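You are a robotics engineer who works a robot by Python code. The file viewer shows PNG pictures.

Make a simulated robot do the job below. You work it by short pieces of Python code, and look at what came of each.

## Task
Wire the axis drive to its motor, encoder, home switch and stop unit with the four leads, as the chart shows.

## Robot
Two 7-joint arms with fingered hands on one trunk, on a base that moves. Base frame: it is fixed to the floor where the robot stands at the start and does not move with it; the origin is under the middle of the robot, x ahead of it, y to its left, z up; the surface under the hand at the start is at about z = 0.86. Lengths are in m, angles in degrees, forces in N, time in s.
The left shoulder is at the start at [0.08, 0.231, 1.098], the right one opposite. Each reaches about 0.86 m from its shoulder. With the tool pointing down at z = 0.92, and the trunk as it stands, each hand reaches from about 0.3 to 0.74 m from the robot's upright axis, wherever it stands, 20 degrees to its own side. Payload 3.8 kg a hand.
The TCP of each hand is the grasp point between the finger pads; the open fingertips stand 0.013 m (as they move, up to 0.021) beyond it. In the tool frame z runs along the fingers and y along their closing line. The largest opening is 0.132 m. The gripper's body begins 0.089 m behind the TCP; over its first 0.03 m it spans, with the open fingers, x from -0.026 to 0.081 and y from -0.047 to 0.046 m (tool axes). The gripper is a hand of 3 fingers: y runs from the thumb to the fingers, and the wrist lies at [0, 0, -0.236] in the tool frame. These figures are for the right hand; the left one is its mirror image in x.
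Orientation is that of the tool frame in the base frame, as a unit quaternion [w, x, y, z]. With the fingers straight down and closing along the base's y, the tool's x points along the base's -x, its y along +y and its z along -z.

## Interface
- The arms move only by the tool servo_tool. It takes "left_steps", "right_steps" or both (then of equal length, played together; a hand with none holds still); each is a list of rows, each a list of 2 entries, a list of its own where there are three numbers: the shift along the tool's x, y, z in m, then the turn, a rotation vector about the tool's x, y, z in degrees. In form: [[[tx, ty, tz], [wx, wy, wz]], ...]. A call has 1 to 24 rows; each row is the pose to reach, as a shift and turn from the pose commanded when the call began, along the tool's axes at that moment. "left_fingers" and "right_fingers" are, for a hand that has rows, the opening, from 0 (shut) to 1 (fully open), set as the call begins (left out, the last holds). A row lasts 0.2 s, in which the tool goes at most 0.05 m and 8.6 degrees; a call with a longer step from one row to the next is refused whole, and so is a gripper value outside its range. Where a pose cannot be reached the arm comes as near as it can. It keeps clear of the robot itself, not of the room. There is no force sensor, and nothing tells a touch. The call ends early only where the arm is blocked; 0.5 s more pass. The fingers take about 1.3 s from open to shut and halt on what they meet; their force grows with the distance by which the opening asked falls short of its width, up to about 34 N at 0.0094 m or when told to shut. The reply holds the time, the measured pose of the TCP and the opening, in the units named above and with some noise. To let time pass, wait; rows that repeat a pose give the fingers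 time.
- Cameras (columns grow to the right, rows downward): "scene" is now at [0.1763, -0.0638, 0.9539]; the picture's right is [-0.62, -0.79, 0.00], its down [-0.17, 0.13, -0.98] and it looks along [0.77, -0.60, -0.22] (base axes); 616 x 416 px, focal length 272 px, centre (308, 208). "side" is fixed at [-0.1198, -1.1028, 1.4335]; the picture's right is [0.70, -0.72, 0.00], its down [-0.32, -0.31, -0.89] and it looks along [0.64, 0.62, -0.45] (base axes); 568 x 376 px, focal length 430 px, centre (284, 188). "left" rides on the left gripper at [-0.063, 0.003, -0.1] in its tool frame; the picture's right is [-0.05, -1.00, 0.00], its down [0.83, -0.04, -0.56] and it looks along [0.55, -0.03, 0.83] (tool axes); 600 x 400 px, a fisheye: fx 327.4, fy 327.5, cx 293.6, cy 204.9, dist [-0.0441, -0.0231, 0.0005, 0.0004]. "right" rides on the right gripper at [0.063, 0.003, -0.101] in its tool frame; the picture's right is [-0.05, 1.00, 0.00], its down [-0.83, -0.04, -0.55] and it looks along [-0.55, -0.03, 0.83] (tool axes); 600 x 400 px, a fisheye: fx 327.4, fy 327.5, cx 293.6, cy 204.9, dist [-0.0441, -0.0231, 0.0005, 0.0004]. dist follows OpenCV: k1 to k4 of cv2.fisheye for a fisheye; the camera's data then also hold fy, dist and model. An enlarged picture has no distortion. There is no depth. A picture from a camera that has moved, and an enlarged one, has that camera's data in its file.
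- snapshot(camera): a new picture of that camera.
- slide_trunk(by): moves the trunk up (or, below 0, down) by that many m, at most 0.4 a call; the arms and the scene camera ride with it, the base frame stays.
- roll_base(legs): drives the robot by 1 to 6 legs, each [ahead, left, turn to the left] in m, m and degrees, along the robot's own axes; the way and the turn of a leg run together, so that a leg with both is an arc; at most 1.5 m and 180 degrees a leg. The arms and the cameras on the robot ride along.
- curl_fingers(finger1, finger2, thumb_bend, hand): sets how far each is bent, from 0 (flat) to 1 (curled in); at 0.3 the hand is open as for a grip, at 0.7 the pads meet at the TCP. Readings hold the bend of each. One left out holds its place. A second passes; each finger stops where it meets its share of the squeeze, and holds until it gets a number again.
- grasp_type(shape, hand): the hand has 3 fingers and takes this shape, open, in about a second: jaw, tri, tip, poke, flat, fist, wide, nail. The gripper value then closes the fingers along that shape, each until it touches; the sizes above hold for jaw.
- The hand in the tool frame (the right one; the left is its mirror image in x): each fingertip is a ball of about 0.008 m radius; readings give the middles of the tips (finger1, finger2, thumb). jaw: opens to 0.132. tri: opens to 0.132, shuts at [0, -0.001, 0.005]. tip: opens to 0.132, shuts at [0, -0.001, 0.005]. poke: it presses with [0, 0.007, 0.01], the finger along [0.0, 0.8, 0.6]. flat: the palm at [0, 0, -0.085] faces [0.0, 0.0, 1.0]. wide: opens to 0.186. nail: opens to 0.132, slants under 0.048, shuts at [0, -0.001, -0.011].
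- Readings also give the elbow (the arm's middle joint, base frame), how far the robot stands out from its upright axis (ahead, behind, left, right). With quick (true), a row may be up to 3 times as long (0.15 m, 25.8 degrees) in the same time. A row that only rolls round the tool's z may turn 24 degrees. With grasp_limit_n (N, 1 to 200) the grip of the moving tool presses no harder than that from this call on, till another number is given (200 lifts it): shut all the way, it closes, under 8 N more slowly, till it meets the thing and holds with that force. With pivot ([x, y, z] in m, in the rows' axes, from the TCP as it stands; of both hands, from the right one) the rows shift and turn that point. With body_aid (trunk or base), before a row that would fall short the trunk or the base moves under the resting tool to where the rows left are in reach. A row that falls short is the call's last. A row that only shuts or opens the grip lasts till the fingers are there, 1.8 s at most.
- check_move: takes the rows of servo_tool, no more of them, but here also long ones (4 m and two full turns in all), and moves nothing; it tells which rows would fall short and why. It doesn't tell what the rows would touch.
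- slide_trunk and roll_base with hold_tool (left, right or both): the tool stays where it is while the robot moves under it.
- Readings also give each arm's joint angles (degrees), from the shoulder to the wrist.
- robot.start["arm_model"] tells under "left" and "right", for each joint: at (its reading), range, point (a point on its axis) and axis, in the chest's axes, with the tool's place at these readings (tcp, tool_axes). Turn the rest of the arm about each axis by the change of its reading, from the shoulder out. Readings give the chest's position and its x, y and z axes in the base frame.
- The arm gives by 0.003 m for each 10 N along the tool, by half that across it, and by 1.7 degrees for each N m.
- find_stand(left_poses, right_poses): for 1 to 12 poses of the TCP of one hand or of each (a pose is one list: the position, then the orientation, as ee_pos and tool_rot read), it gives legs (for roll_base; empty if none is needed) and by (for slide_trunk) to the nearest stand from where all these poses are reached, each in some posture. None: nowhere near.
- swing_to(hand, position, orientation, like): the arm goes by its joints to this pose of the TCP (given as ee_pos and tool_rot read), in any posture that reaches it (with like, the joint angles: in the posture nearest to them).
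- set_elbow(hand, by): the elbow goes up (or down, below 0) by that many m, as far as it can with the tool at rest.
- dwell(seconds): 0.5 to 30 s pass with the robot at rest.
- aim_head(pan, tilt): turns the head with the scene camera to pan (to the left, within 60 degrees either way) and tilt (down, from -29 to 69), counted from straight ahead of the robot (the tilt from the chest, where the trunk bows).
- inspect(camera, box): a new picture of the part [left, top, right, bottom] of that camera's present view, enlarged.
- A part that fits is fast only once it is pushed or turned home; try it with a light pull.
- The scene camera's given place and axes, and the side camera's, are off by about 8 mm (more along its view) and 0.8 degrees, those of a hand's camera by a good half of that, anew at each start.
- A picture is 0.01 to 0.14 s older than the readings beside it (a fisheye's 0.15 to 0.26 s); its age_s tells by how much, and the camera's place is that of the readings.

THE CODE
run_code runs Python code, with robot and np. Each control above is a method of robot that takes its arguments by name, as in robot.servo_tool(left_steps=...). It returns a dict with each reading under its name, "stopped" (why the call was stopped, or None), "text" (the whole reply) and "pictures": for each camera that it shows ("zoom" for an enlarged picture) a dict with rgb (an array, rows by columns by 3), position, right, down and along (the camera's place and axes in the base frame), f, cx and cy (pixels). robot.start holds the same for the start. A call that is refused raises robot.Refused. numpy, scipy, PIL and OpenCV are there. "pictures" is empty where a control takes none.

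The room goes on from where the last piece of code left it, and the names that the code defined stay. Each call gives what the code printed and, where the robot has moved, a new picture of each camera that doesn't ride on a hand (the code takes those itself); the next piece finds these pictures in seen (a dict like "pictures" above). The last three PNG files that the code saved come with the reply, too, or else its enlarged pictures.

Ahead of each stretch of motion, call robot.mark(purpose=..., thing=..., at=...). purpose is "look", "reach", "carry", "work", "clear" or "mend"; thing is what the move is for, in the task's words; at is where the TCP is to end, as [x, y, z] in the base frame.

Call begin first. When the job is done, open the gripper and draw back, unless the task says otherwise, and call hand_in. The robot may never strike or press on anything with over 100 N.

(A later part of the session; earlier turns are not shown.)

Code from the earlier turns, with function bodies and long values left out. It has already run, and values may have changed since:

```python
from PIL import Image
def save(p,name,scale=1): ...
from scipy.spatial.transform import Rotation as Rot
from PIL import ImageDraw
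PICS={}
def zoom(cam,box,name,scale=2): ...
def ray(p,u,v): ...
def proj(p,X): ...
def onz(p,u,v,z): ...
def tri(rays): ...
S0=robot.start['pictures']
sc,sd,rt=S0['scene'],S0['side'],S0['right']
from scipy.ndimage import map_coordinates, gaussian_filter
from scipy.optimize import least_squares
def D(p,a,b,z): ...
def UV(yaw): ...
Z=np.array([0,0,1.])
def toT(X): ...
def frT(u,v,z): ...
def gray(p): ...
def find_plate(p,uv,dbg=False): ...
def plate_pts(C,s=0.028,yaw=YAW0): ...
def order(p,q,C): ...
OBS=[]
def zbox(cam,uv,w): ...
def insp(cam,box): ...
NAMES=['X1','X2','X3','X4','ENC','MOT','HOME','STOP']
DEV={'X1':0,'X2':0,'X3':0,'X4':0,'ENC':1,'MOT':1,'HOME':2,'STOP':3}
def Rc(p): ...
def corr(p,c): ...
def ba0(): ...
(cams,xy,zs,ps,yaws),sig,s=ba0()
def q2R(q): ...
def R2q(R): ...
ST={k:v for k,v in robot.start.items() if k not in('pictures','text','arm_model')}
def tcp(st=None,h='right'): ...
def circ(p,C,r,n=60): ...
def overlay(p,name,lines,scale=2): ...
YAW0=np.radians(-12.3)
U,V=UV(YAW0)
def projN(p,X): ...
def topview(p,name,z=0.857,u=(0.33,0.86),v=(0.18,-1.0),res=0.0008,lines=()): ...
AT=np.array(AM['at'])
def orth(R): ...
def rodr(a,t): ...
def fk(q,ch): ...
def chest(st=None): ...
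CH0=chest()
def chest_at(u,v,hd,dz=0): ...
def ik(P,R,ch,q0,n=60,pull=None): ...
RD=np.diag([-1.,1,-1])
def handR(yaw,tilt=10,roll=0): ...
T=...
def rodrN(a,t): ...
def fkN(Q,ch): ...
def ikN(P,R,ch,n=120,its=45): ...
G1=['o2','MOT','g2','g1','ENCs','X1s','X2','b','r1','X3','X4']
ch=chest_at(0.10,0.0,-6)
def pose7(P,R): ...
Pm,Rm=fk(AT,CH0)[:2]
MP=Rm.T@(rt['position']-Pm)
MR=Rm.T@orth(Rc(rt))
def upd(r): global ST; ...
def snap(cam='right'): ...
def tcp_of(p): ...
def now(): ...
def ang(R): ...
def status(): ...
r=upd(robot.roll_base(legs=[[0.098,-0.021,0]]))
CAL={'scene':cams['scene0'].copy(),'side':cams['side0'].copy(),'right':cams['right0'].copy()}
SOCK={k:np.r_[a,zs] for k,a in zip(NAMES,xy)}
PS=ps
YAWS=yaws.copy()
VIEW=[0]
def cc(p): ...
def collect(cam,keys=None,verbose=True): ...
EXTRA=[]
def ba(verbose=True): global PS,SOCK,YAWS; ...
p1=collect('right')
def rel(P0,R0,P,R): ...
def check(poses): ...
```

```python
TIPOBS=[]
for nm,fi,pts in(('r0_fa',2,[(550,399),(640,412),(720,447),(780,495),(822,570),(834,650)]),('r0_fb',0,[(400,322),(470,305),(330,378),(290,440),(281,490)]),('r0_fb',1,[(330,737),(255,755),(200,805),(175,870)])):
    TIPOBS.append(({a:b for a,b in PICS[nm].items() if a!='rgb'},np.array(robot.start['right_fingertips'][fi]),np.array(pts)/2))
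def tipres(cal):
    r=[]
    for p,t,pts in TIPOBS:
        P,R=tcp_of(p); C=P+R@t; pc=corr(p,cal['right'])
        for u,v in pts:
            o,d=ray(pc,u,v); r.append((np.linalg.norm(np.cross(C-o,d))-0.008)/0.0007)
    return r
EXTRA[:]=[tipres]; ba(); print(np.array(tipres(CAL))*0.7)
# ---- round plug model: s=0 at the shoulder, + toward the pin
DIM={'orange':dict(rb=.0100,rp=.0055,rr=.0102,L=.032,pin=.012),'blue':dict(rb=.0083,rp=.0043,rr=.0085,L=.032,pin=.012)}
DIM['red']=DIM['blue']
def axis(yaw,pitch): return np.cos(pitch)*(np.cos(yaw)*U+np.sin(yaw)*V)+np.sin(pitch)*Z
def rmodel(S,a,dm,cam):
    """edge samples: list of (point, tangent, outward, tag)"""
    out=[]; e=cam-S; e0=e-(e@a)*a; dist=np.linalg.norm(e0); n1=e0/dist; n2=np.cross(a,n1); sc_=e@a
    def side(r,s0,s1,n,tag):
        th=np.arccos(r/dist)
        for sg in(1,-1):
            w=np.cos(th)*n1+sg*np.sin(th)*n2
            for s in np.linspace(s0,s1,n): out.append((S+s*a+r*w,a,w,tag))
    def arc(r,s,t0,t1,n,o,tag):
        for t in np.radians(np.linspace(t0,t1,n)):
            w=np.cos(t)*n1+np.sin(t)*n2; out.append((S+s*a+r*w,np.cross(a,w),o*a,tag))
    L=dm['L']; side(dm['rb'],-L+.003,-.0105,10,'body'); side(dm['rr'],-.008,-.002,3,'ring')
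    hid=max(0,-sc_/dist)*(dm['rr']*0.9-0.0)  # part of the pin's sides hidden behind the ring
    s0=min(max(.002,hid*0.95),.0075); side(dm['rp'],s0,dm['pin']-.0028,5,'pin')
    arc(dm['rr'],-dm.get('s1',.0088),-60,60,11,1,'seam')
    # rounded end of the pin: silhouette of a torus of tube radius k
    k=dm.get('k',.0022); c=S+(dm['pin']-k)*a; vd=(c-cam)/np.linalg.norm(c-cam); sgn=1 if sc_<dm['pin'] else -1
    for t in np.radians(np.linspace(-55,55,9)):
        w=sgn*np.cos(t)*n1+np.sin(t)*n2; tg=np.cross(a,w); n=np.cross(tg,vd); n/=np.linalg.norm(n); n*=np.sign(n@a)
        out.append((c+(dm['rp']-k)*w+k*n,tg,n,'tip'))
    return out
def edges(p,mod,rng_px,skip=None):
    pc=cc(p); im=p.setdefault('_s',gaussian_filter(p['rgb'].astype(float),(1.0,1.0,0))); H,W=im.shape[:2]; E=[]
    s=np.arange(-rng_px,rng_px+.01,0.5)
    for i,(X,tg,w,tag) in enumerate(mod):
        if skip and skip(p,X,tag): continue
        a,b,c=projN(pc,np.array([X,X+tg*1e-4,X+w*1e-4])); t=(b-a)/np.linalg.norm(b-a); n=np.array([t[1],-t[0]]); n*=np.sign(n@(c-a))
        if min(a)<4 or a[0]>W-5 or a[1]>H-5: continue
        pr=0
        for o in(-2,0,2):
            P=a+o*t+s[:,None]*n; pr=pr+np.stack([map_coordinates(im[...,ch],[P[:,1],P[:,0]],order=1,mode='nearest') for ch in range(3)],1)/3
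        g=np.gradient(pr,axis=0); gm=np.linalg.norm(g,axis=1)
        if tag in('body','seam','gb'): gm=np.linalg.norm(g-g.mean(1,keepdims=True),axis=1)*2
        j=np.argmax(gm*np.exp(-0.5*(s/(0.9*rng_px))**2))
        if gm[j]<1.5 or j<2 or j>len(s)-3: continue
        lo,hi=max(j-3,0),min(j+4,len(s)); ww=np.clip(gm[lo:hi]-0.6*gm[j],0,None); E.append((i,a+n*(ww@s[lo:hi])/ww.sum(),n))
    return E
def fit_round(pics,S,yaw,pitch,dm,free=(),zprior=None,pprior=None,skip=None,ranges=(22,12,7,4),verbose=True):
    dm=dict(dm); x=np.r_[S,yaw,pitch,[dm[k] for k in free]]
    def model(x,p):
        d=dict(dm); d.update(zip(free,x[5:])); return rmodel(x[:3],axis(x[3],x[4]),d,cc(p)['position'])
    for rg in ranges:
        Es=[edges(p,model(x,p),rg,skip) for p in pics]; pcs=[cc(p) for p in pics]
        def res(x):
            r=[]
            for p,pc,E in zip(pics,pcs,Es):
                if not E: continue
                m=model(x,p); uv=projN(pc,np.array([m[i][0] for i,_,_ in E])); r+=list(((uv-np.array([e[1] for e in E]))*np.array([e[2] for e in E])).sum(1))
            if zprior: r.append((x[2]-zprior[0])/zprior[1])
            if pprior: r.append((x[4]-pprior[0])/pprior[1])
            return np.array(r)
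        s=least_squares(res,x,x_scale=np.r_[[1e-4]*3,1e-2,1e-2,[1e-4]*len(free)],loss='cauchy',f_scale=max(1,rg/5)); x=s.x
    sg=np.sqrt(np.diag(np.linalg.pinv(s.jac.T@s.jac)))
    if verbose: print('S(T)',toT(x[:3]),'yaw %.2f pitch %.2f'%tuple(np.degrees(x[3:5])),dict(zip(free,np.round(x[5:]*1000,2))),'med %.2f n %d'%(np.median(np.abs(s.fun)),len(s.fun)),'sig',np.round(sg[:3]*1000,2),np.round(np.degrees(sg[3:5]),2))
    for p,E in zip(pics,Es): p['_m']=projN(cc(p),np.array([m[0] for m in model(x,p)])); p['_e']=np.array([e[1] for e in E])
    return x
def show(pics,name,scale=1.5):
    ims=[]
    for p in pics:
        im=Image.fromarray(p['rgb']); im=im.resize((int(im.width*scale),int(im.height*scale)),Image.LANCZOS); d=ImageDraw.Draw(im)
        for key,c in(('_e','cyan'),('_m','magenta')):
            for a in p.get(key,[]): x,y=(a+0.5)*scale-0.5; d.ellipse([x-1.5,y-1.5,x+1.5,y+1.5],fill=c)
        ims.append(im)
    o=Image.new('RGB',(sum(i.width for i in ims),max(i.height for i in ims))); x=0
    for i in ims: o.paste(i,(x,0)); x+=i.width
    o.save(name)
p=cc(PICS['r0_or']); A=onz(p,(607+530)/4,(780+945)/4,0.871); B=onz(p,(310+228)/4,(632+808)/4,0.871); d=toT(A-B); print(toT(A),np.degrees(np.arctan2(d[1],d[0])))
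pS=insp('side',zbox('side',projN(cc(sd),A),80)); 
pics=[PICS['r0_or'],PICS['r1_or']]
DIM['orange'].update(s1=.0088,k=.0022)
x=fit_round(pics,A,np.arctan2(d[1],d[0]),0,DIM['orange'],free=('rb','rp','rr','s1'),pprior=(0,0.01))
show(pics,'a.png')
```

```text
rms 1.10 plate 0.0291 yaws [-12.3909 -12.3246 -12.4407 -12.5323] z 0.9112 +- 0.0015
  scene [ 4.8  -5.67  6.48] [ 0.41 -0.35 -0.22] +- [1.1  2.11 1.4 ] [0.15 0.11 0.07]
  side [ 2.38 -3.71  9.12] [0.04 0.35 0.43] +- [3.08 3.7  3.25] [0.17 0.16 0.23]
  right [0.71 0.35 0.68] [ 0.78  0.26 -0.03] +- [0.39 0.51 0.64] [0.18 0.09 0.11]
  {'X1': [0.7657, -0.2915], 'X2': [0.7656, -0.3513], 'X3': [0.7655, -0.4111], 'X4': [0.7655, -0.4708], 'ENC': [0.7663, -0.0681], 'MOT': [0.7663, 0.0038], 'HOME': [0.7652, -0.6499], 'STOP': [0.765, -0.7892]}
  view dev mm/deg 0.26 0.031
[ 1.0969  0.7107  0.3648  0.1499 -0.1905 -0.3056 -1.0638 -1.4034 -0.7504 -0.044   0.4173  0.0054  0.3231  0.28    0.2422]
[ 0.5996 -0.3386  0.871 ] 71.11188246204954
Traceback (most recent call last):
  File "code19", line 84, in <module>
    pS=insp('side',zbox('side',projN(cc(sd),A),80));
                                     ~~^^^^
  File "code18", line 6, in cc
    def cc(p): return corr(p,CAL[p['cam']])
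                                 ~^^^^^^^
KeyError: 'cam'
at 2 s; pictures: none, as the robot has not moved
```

```python
for k in S0: S0[k]['cam']=k
pics=[PICS['r0_or'],PICS['r1_or']]
DIM['orange'].update(s1=.0088,k=.0022)
x=fit_round(pics,A,np.arctan2(d[1],d[0]),0,DIM['orange'],free=('rb','rp','rr','s1'),pprior=(0,0.01))
show(pics,'a.png')
p=cc(PICS['r0_drive']); n=UV(YAWS[0])[0]
for uv in((180,231),(1075,337)):
    o,d_=ray(p,uv[0]/2,uv[1]/2); t=((SOCK['X1']+0.0005*n-o)@n)/(d_@n); print('drive foot',toT(o+d_*t))
```

```text
S(T) [ 0.5978 -0.3401  0.8736] yaw 71.32 pitch -0.07 {'rb': np.float64(9.28), 'rp': np.float64(5.25), 'rr': np.float64(9.61), 's1': np.float64(8.6)} med 0.30 n 113 sig [0.14 0.09 0.25] [0.22 0.49]
drive foot [ 0.7659 -0.5043  0.8648]
drive foot [ 0.7663 -0.2554  0.8645]
at 2 s; pictures: a.png
```

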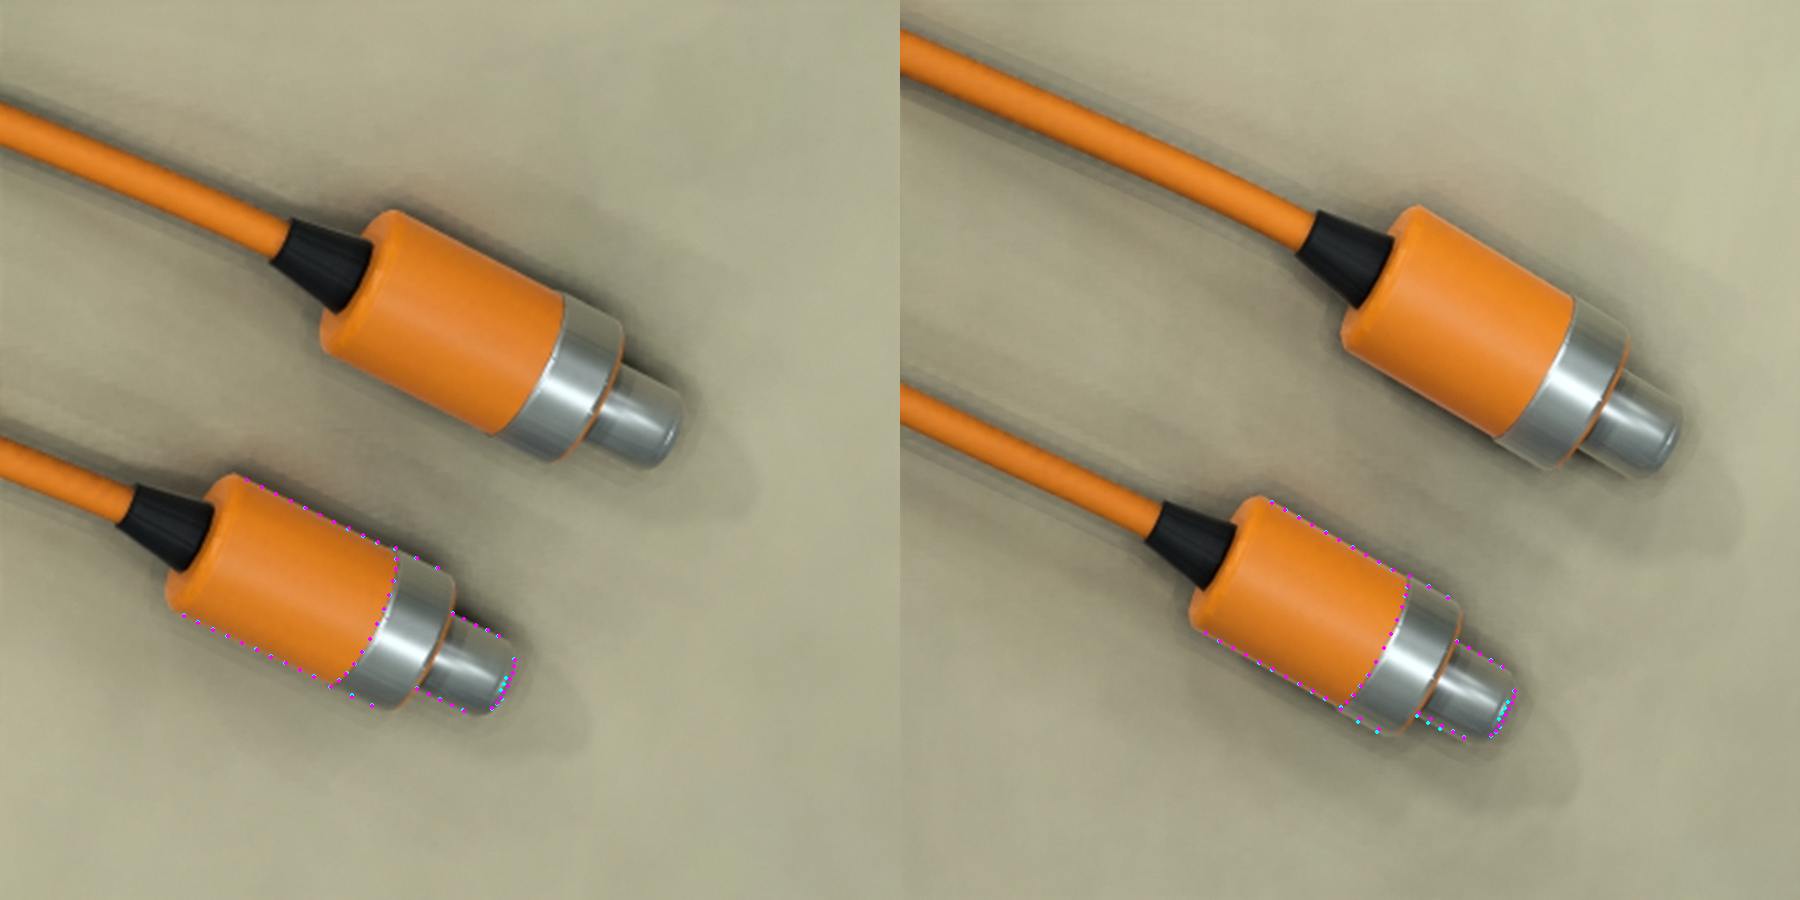

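```python
from scipy.spatial.transform import Slerp
from scipy.ndimage import gaussian_filter1d
def path(P0,R0,wps,vmax=0.04,wmax=7.5,nmin=2,smooth=0.06):
    Ps=[P0]+[np.array(w[0]) for w in wps]; Rs=[R0]+[w[1] for w in wps]
    seg=[max(np.linalg.norm(Ps[i+1]-Ps[i])/vmax,np.degrees(Rot.from_matrix(Rs[i].T@Rs[i+1]).magnitude())/wmax,1e-3) for i in range(len(wps))]
    T_=np.r_[0,np.cumsum(seg)]; N=400; t=np.linspace(0,T_[-1],N)
    P=np.stack([np.interp(t,T_,[p[i] for p in Ps]) for i in range(3)],1); Q=Slerp(T_,Rot.from_matrix(Rs))(t).as_quat()
    for i in range(1,N):
        if Q[i]@Q[i-1]<0: Q[i]*=-1
    if len(wps)>1 and smooth:
        A=np.c_[P,Q]; A=np.r_[2*A[0]-A[:0:-1],A,2*A[-1]-A[-2::-1]]; A=gaussian_filter1d(A,smooth*N,axis=0)[N-1:2*N-1]; P,Q=A[:,:3],A[:,3:]
    n=max(nmin,int(np.ceil(T_[-1]+1.0))); w=np.ones(n)
    if n>=4: w[0]=0.6; w[-1]=0.4
    f=np.cumsum(w)/w.sum()*(N-1)
    return [(np.array([np.interp(a,np.arange(N),P[:,i]) for i in range(3)]),Rot.from_quat([np.interp(a,np.arange(N),Q[:,i]) for i in range(4)]).as_matrix()) for a in f]
LOG=[]
def go(wps,fingers=None,ref=None,dry=False,**kw):
    kw2={k:kw.pop(k) for k in list(kw) if k in('grasp_limit_n','body_aid')}
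    P0,R0=ref or now(); ps=path(P0,R0,wps,**kw); rows=[rel(P0,R0,P,R) for P,R in ps]
    assert len(rows)<=24,len(rows)
    if dry: print(len(rows),robot.check_move(right_steps=rows)['text']); return ps
    a=dict(right_steps=rows,**kw2)
    if fingers is not None: a['right_fingers']=float(fingers)
    r=upd(robot.servo_tool(**a)); LOG.append(r['text']); P,R=status()
    print('  off target (mm, T)',np.round(toT(P-wps[-1][0])*1000,2),'deg',np.round(Rot.from_matrix(R@wps[-1][1].T).as_rotvec(degrees=True),2),'tips',ST['right_fingertips'])
    return r
def mark(purpose,thing,P): robot.mark(purpose=purpose,thing=thing,at=[round(float(a),4) for a in P])
TABLE=0.864; TILT=8.0; BACK=0.023
def grasp_pose(S,yaw,ztip=0.009,clear=0.0008,tilt=None,back=None):
    """TCP pose with the middle of the tips `back` behind the shoulder and the rear tip `clear` over the table"""
    tilt=TILT if tilt is None else tilt; back=back or BACK
    R=handR(np.degrees(yaw),tilt); M=S-back*axis(yaw,0); M[2]=TABLE+0.008+clear+0.012*np.sin(np.radians(tilt))
    return M-R@np.array([0,-0.0005,ztip]),R
xo2=x.copy()
Pg,Rg=grasp_pose(xo2[:3],xo2[3]); Ppre=Pg+0.05*Z
mark('reach','orange lead, first plug',Ppre)
go([(Ppre,Rg)],fingers=0.026/0.132)
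p2=collect('right'); save(p2,'a.png',2)
```

```text
t 4.0 tcp(T) [ 0.5905 -0.3624  0.933 ] yaw/tilt/roll [71.31  8.21  0.2 ] w 0.027 q [62.4, 124.2, -43.5, 109.3, -57.0, 71.6, 41.2] elbow [ 0.3015 -0.4946  1.2201]
  off target (mm, T) [ 0.92  0.54 -0.36] deg [ 0.28  0.06 -0.01] tips [[0.0124, 0.0157, 0.0029], [-0.0119, 0.0163, 0.0027], [-0.0008, -0.0198, 0.0023]]
right []
at 4 s; pictures: scene, side, a.png
```

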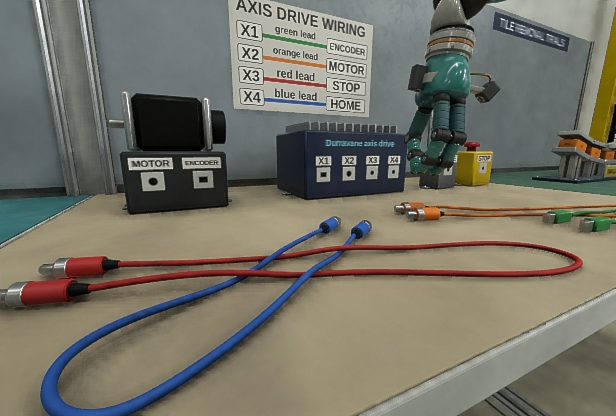

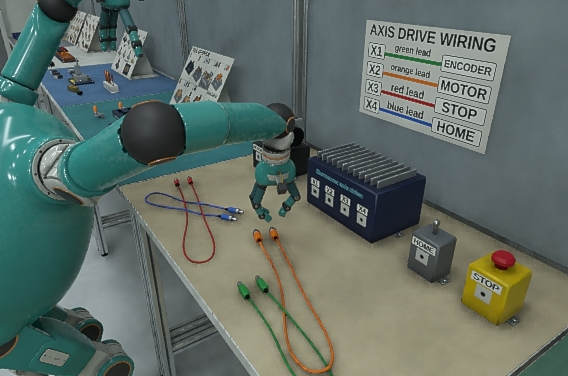

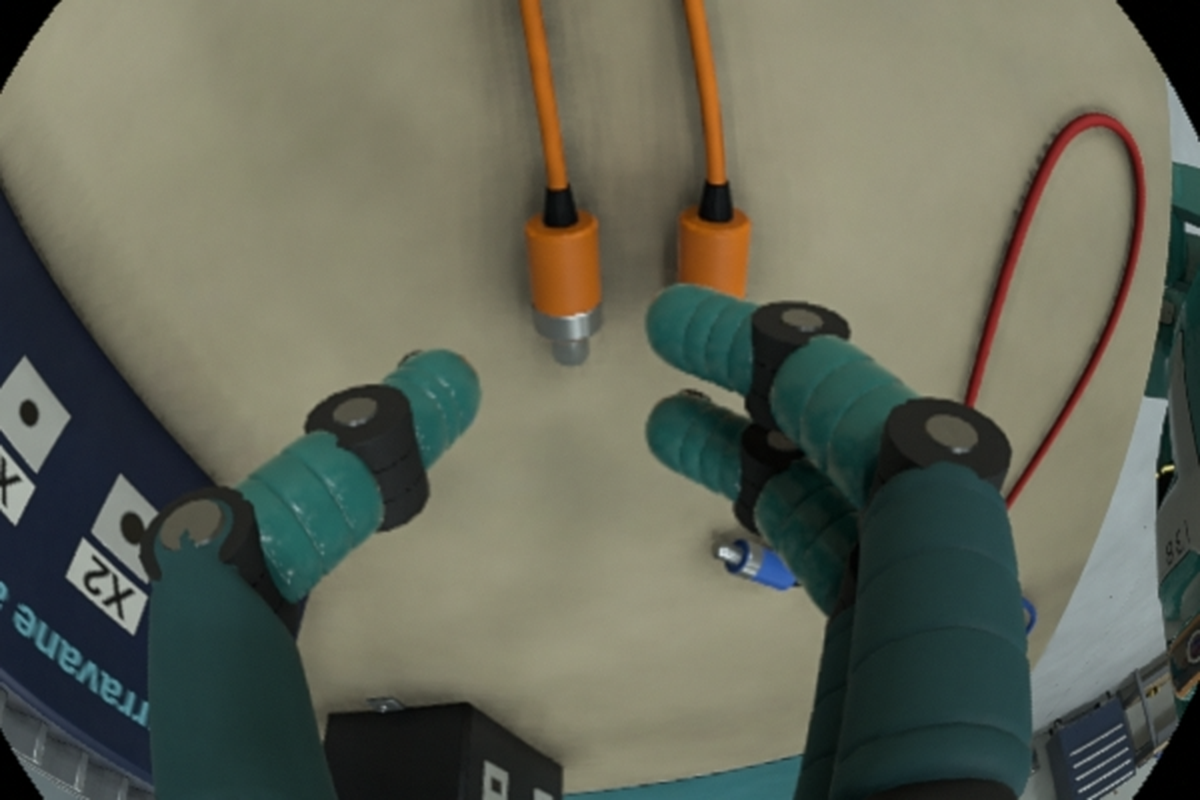

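```python
print(LOG[-1])
P,R=now()
r=robot.check_move(right_steps=[[[0,0,0],[0,0,0]]]); print(r['text'])
tips=[P+R@np.array(t) for t in ST['right_fingertips']]
pa=insp('right',[190,90,410,310]); overlay(pa,'a.png',[(circ(cc(pa),t,0.008),'red') for t in tips])
pb=insp('side',zbox('side',projN(cc(sd),P+0.01*Z),110)); overlay(pb,'b.png',[(circ(cc(pb),t,0.008),'red') for t in tips])
ps_=snap('scene'); pc=insp('scene',zbox('scene',projN(cc(ps_),P+0.0*Z),150)); overlay(pc,'c.png',[(circ(cc(pc),t,0.008),'red') for t in tips])
PICS['r2_or']=pa; PICS['s2']=pb; PICS['c2']=pc
```

```text
clock: 4.0
left_ee_pos: [0.3976, -0.0727, 1.2717]
left_tool_rot: [0.0, 0.0, 1.0, 0.0]
left_gripper_width: 0.1318
left_shape: jaw
left_bend: [0.3, 0.3, 0.3]
left_fingertips: [[-0.0114, 0.074, 0.0056], [0.0122, 0.0738, 0.005], [0.0005, -0.0752, 0.004]]
left_joint angles: [169.2, 34.9, -73.3, 69.4, -40.0, 115.0, -2.8]
left_elbow: [0.3662, 0.186, 1.3612]
right_ee_pos: [0.5002, -0.4818, 0.9336]
right_tool_rot: [0.061, -0.491, 0.868, 0.036]
right_gripper_width: 0.027
right_shape: jaw
right_bend: [0.66, 0.66, 0.61]
right_fingertips: [[0.0124, 0.0157, 0.0029], [-0.0119, 0.0163, 0.0027], [-0.0008, -0.0198, 0.0023]]
right_joint angles: [62.4, 124.2, -43.5, 109.3, -57.0, 71.6, 41.2]
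right_elbow: [0.1892, -0.5475, 1.2201]
right joints allow a turn about the tool's z of: [150.0, -210.0]
trunk travel left (down, up): [-0.375, 0.107]
robot x, y, heading: [0.0934, -0.0235, 0.1]
stands out: [0.461, 0.28, 0.291, 0.595]
chest position: [0.1375, -0.0204, 1.0741]
chest axes: [[0.8935, 0.0, -0.449], [0.0, 1.0, 0.0], [0.449, 0.0, 0.8935]]
head pan, tilt: [-38.1, 12.4]
every row is in reach
right fingertips at the last pose, as now bent (base frame): [[0.48, -0.482, 0.929], [0.492, -0.461, 0.931], [0.517, -0.49, 0.931]]
at 4 s; pictures: scene, side, a.png, b.png, c.png
```

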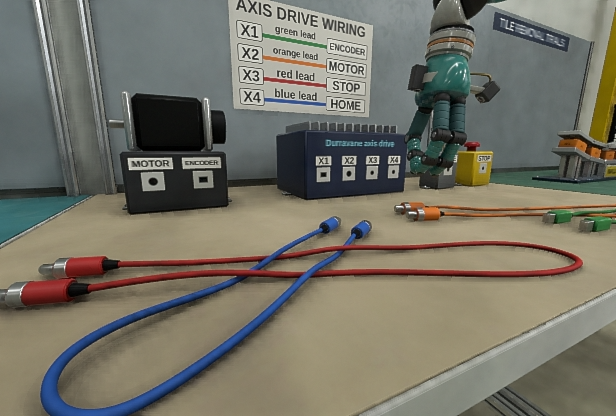

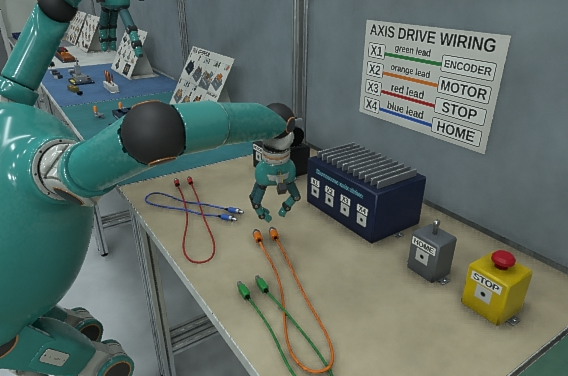

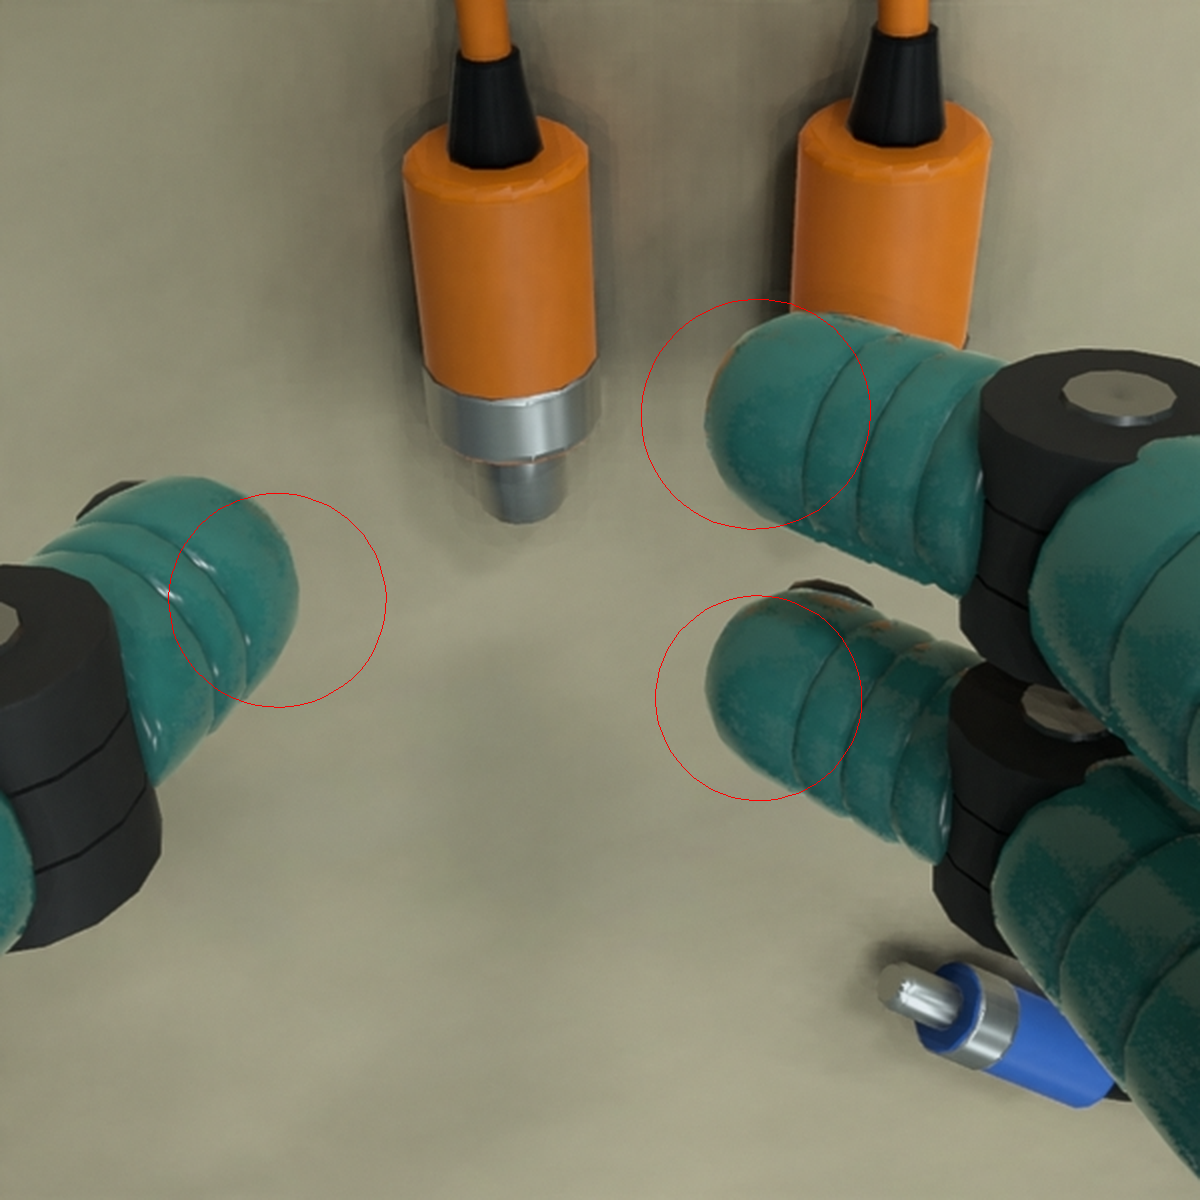

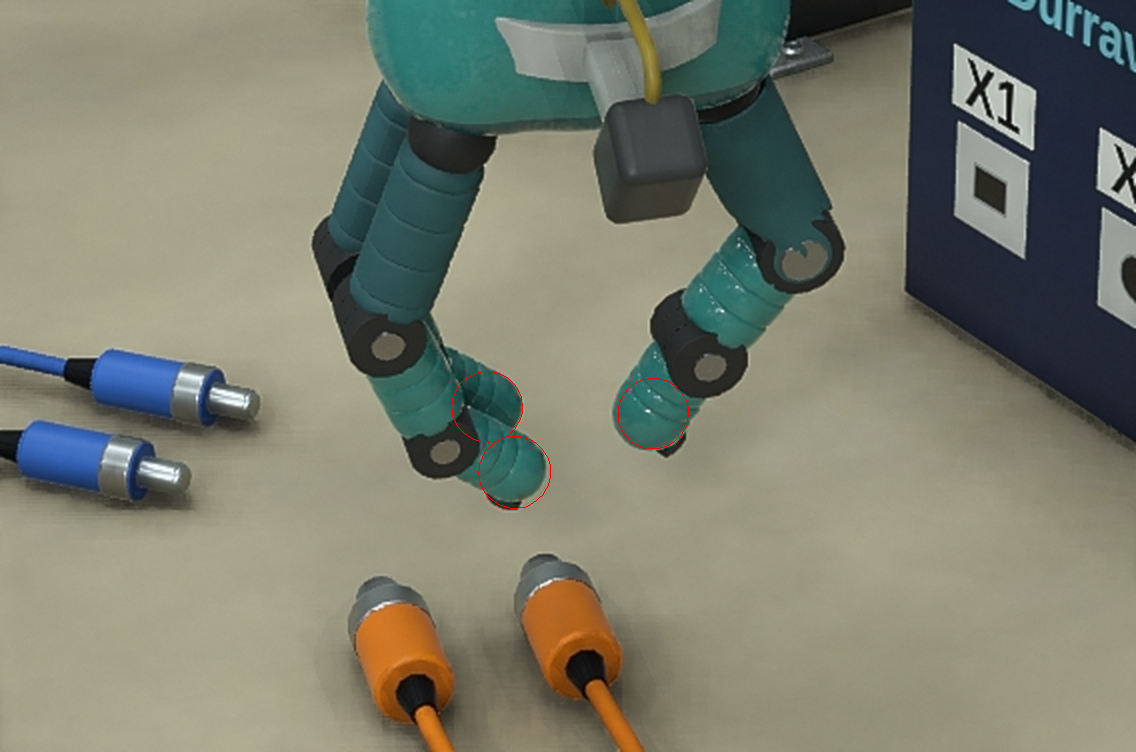

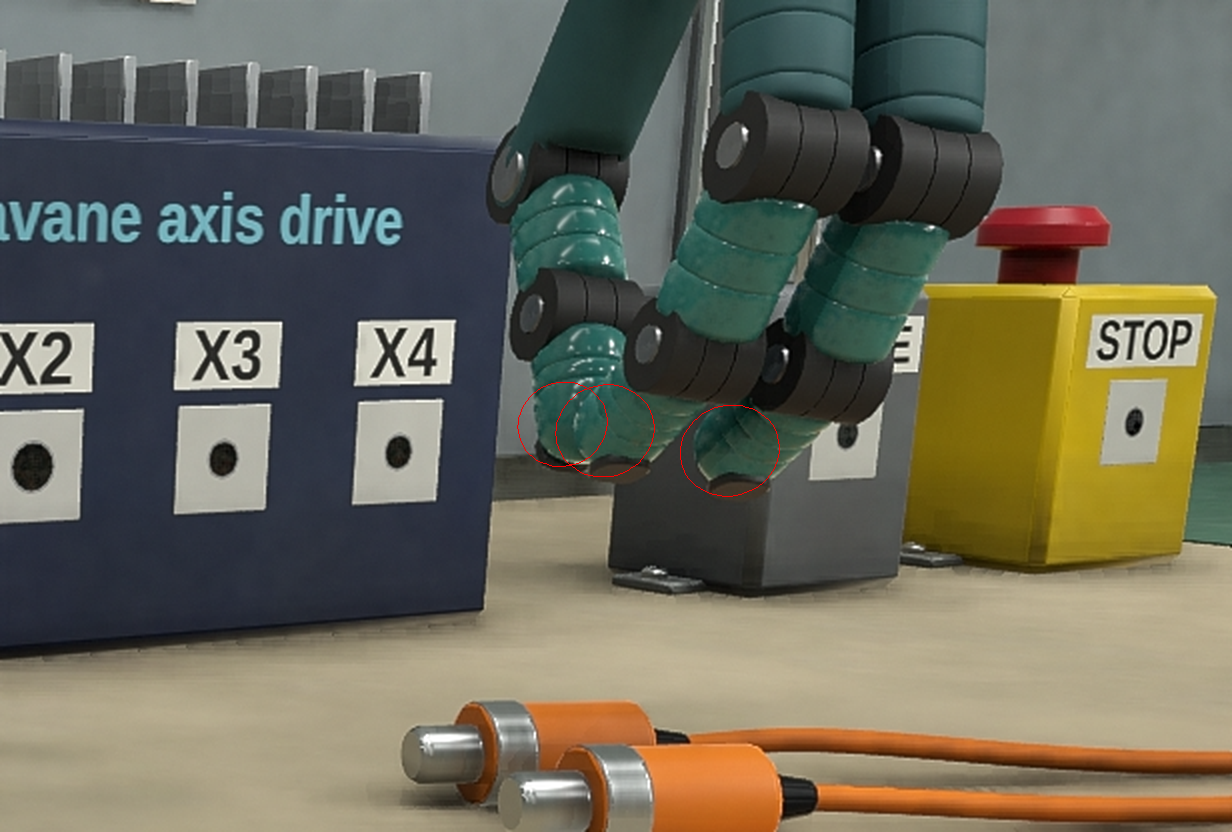

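```python
print(pa['age_s'],P)
def settle(t=0.5):
    r=upd(robot.dwell(seconds=t)); P,R=status(); print('  tips',ST['right_fingertips'],ST['right_bend']); return P,R
P,R=settle()
tips=[P+R@np.array(t) for t in ST['right_fingertips']]
pa=insp('right',[190,90,410,310]); overlay(pa,'a.png',[(circ(cc(pa),t,0.008),'red') for t in tips])
PICS['r2_or']=insp('right',[225,85,345,205])
DIM['orange'].update(rb=.0093,rp=.00525,rr=.0096,s1=.0086)
x=fit_round([PICS['r2_or']],xo2[:3],xo2[3],0,DIM['orange'],pprior=(0,0.003))
pics=[PICS['r0_or'],PICS['r1_or'],PICS['r2_or']]
x=fit_round(pics,xo2[:3],xo2[3],0,DIM['orange'],free=('rb','rp','rr','s1'),pprior=(0,0.01))
show(pics[1:],'b.png')
```

```text
0.243 [ 0.4997 -0.4799  0.933 ]
t 4.5 tcp(T) [ 0.5904 -0.3623  0.9332] yaw/tilt/roll [71.2   8.2   0.18] w 0.0263 q [62.5, 124.2, -43.5, 109.3, -57.0, 71.6, 41.3] elbow [ 0.3038 -0.4939  1.2239]
  tips [[0.0118, 0.0206, 0.005], [-0.0114, 0.0212, 0.0051], [-0.0006, -0.0221, 0.0041]] [0.62, 0.62, 0.62]
S(T) [ 0.6017 -0.3386  0.8697] yaw 73.11 pitch -0.03 {} med 0.62 n 38 sig [0.27 0.41 0.72] [0.25 0.17]
S(T) [ 0.5984 -0.34    0.8725] yaw 70.23 pitch -2.18 {'rb': np.float64(9.29), 'rp': np.float64(5.38), 'rr': np.float64(9.79), 's1': np.float64(9.06)} med 0.44 n 121 sig [0.21 0.11 0.42] [0.39 1.12]
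at 4 s; pictures: scene, side, a.png, b.png
```

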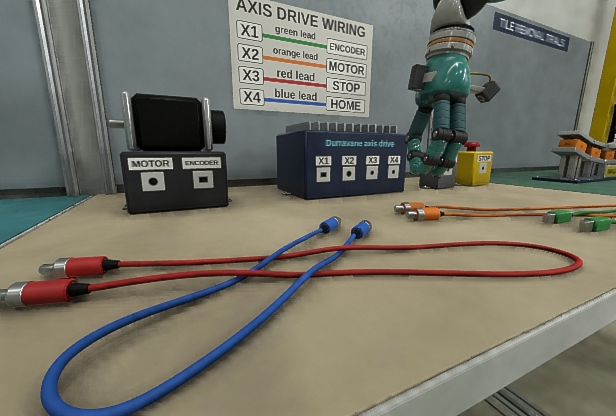

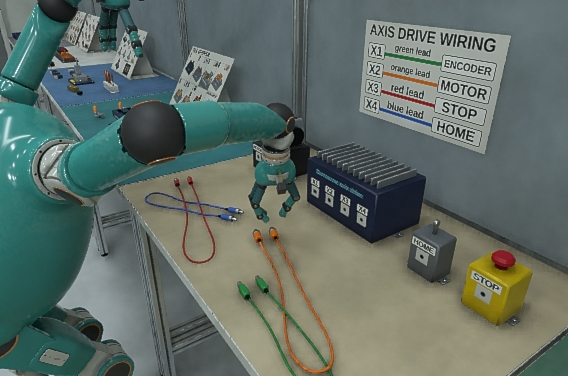

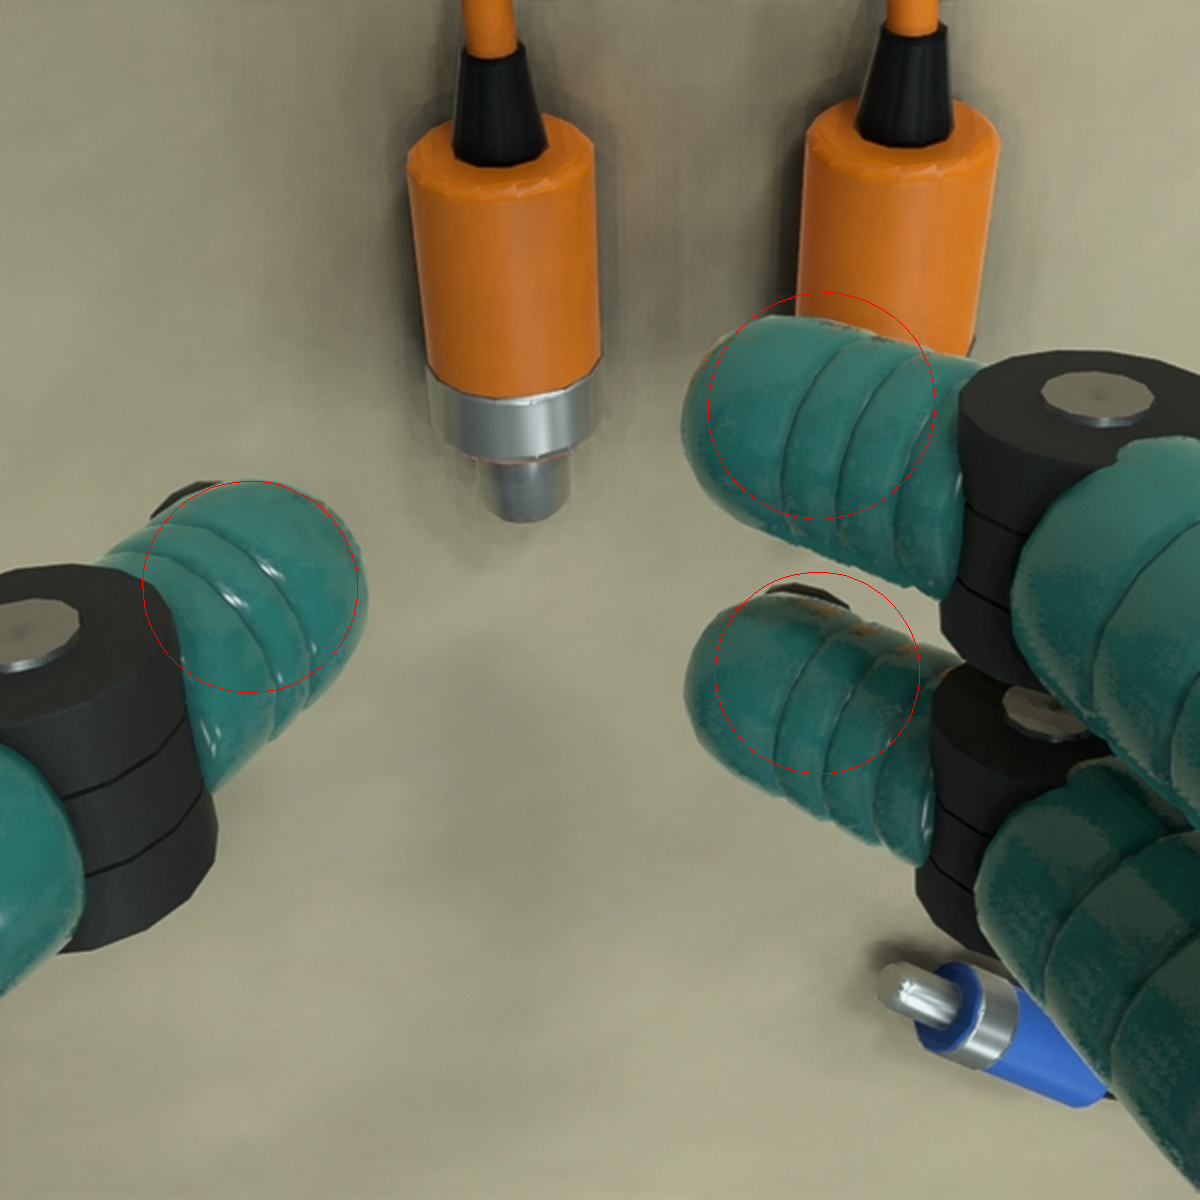

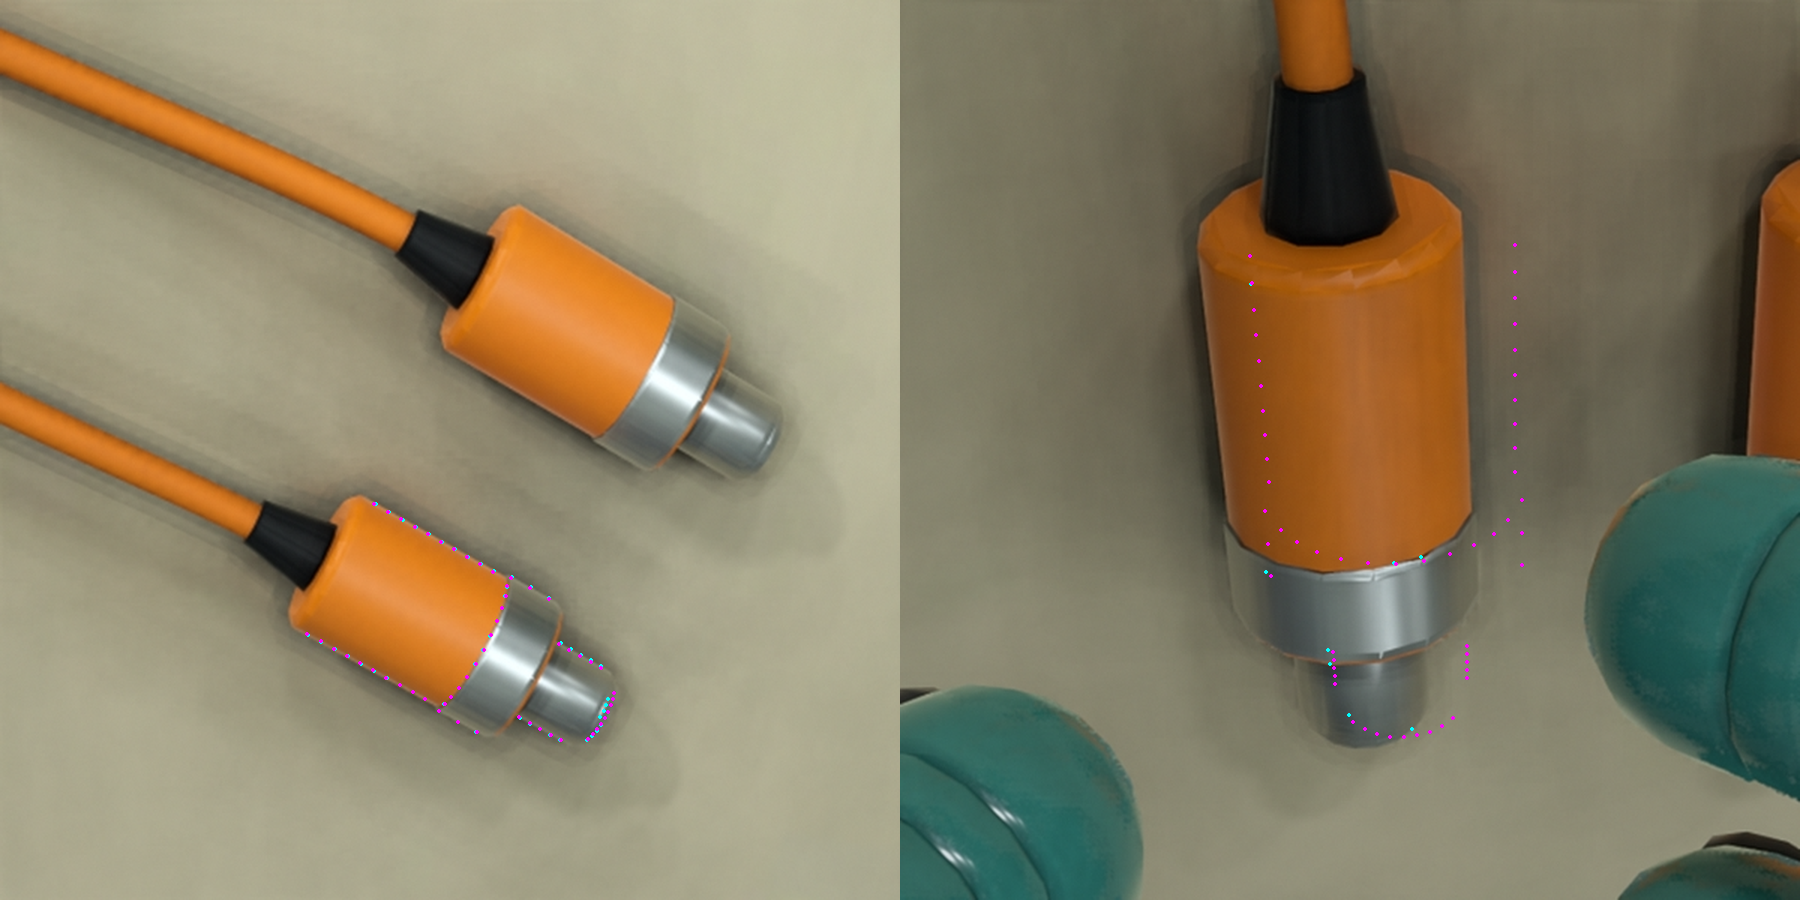

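```python
LM={}
def lite(p): return {a:b for a,b in p.items() if a not in('rgb','_s','_m','_e')}
def add_lm(name,p,x,ss=(-0.0086,)):
    for s_ in ss: LM.setdefault((name,s_),[]).append((lite(p),projN(cc(p),x[:3]+s_*axis(x[3],x[4]))))
def lmres(cal):
    r=[]
    for k,L in LM.items():
        if len(L)<2: continue
        rays=[ray(corr(p,cal[p['cam']]),*uv) for p,uv in L]; X,_=tri(rays)
        for (o,d),(p,uv) in zip(rays,L):
            e=(X-o)-((X-o)@d)*d; r+=list(e/(0.00012+0.0002*np.linalg.norm(X-o)))
    return r
def init_round(p,tip,back,zz):
    """tip/back: pixels (in the unscaled zoom) of the shoulder's and the body's rear end's middles"""
    pc=cc(p); A=onz(pc,*tip,zz); B=onz(pc,*back,zz); d=toT(A-B); return A,np.arctan2(d[1],d[0])
dm=DIM['orange']
xo1=xo2.copy(); xo1[:3]+=-0.039*U+0.013*V
pr0,pr1,pr2=PICS['r0_or'],PICS['r1_or'],PICS['r2_or']
pc2=insp('scene',zbox('scene',projN(cc(ps_),xo2[:3]-0.02*U),90)); ps2=insp('side',zbox('side',projN(cc(sd),xo2[:3]-0.02*U-0.01*V),85))
for nm,p,S in(('r0',pr0,xo2[:3]),('r1',pr1,xo2[:3]),('r2',pr2,xo2[:3]+0.003*U),('side',ps2,xo2[:3])):
    xx=fit_round([p],S,xo2[3],0,dm,pprior=(0,0.002),zprior=(xo2[2],0.0003)); add_lm('o2',p,xx)
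show([pr2,ps2],'a.png')
for nm,p in(('r0',pr0),('r1',pr1),('side',ps2),('scene',pc2)):
    xx=fit_round([p],xo1[:3],xo2[3],0,dm,pprior=(0,0.002),zprior=(xo2[2],0.0003)); add_lm('o1',p,xx)
show([pr1,pc2],'b.png')
```

```text
S(T) [ 0.5979 -0.34    0.8735] yaw 71.36 pitch 0.00 {} med 0.24 n 58 sig [0.2  0.06 0.34] [0.18 0.11]
S(T) [ 0.5978 -0.3402  0.8737] yaw 71.36 pitch -0.00 {} med 0.30 n 58 sig [0.11 0.07 0.31] [0.19 0.11]
S(T) [ 0.6017 -0.3406  0.8727] yaw 70.96 pitch 0.06 {} med 0.32 n 58 sig [0.15 0.21 0.36] [0.12 0.15]
S(T) [ 0.5972 -0.3425  0.8736] yaw 71.31 pitch 0.02 {} med 0.49 n 55 sig [0.39 0.39 0.3 ] [0.47 0.12]
S(T) [ 0.5605 -0.3271  0.8735] yaw 71.32 pitch 0.00 {} med 0.22 n 58 sig [0.16 0.06 0.33] [0.16 0.11]
S(T) [ 0.5605 -0.3273  0.8738] yaw 70.65 pitch 0.01 {} med 0.43 n 58 sig [0.12 0.09 0.47] [0.18 0.12]
S(T) [ 0.56   -0.3292  0.8736] yaw 70.96 pitch 0.03 {} med 0.36 n 52 sig [0.36 0.4  0.3 ] [0.4  0.13]
S(T) [ 0.5557 -0.3201  0.8716] yaw 83.44 pitch 0.01 {} med 1.03 n 49 sig [1.18 2.09 0.53] [1.04 0.12]
at 4 s; pictures: a.png, b.png
```

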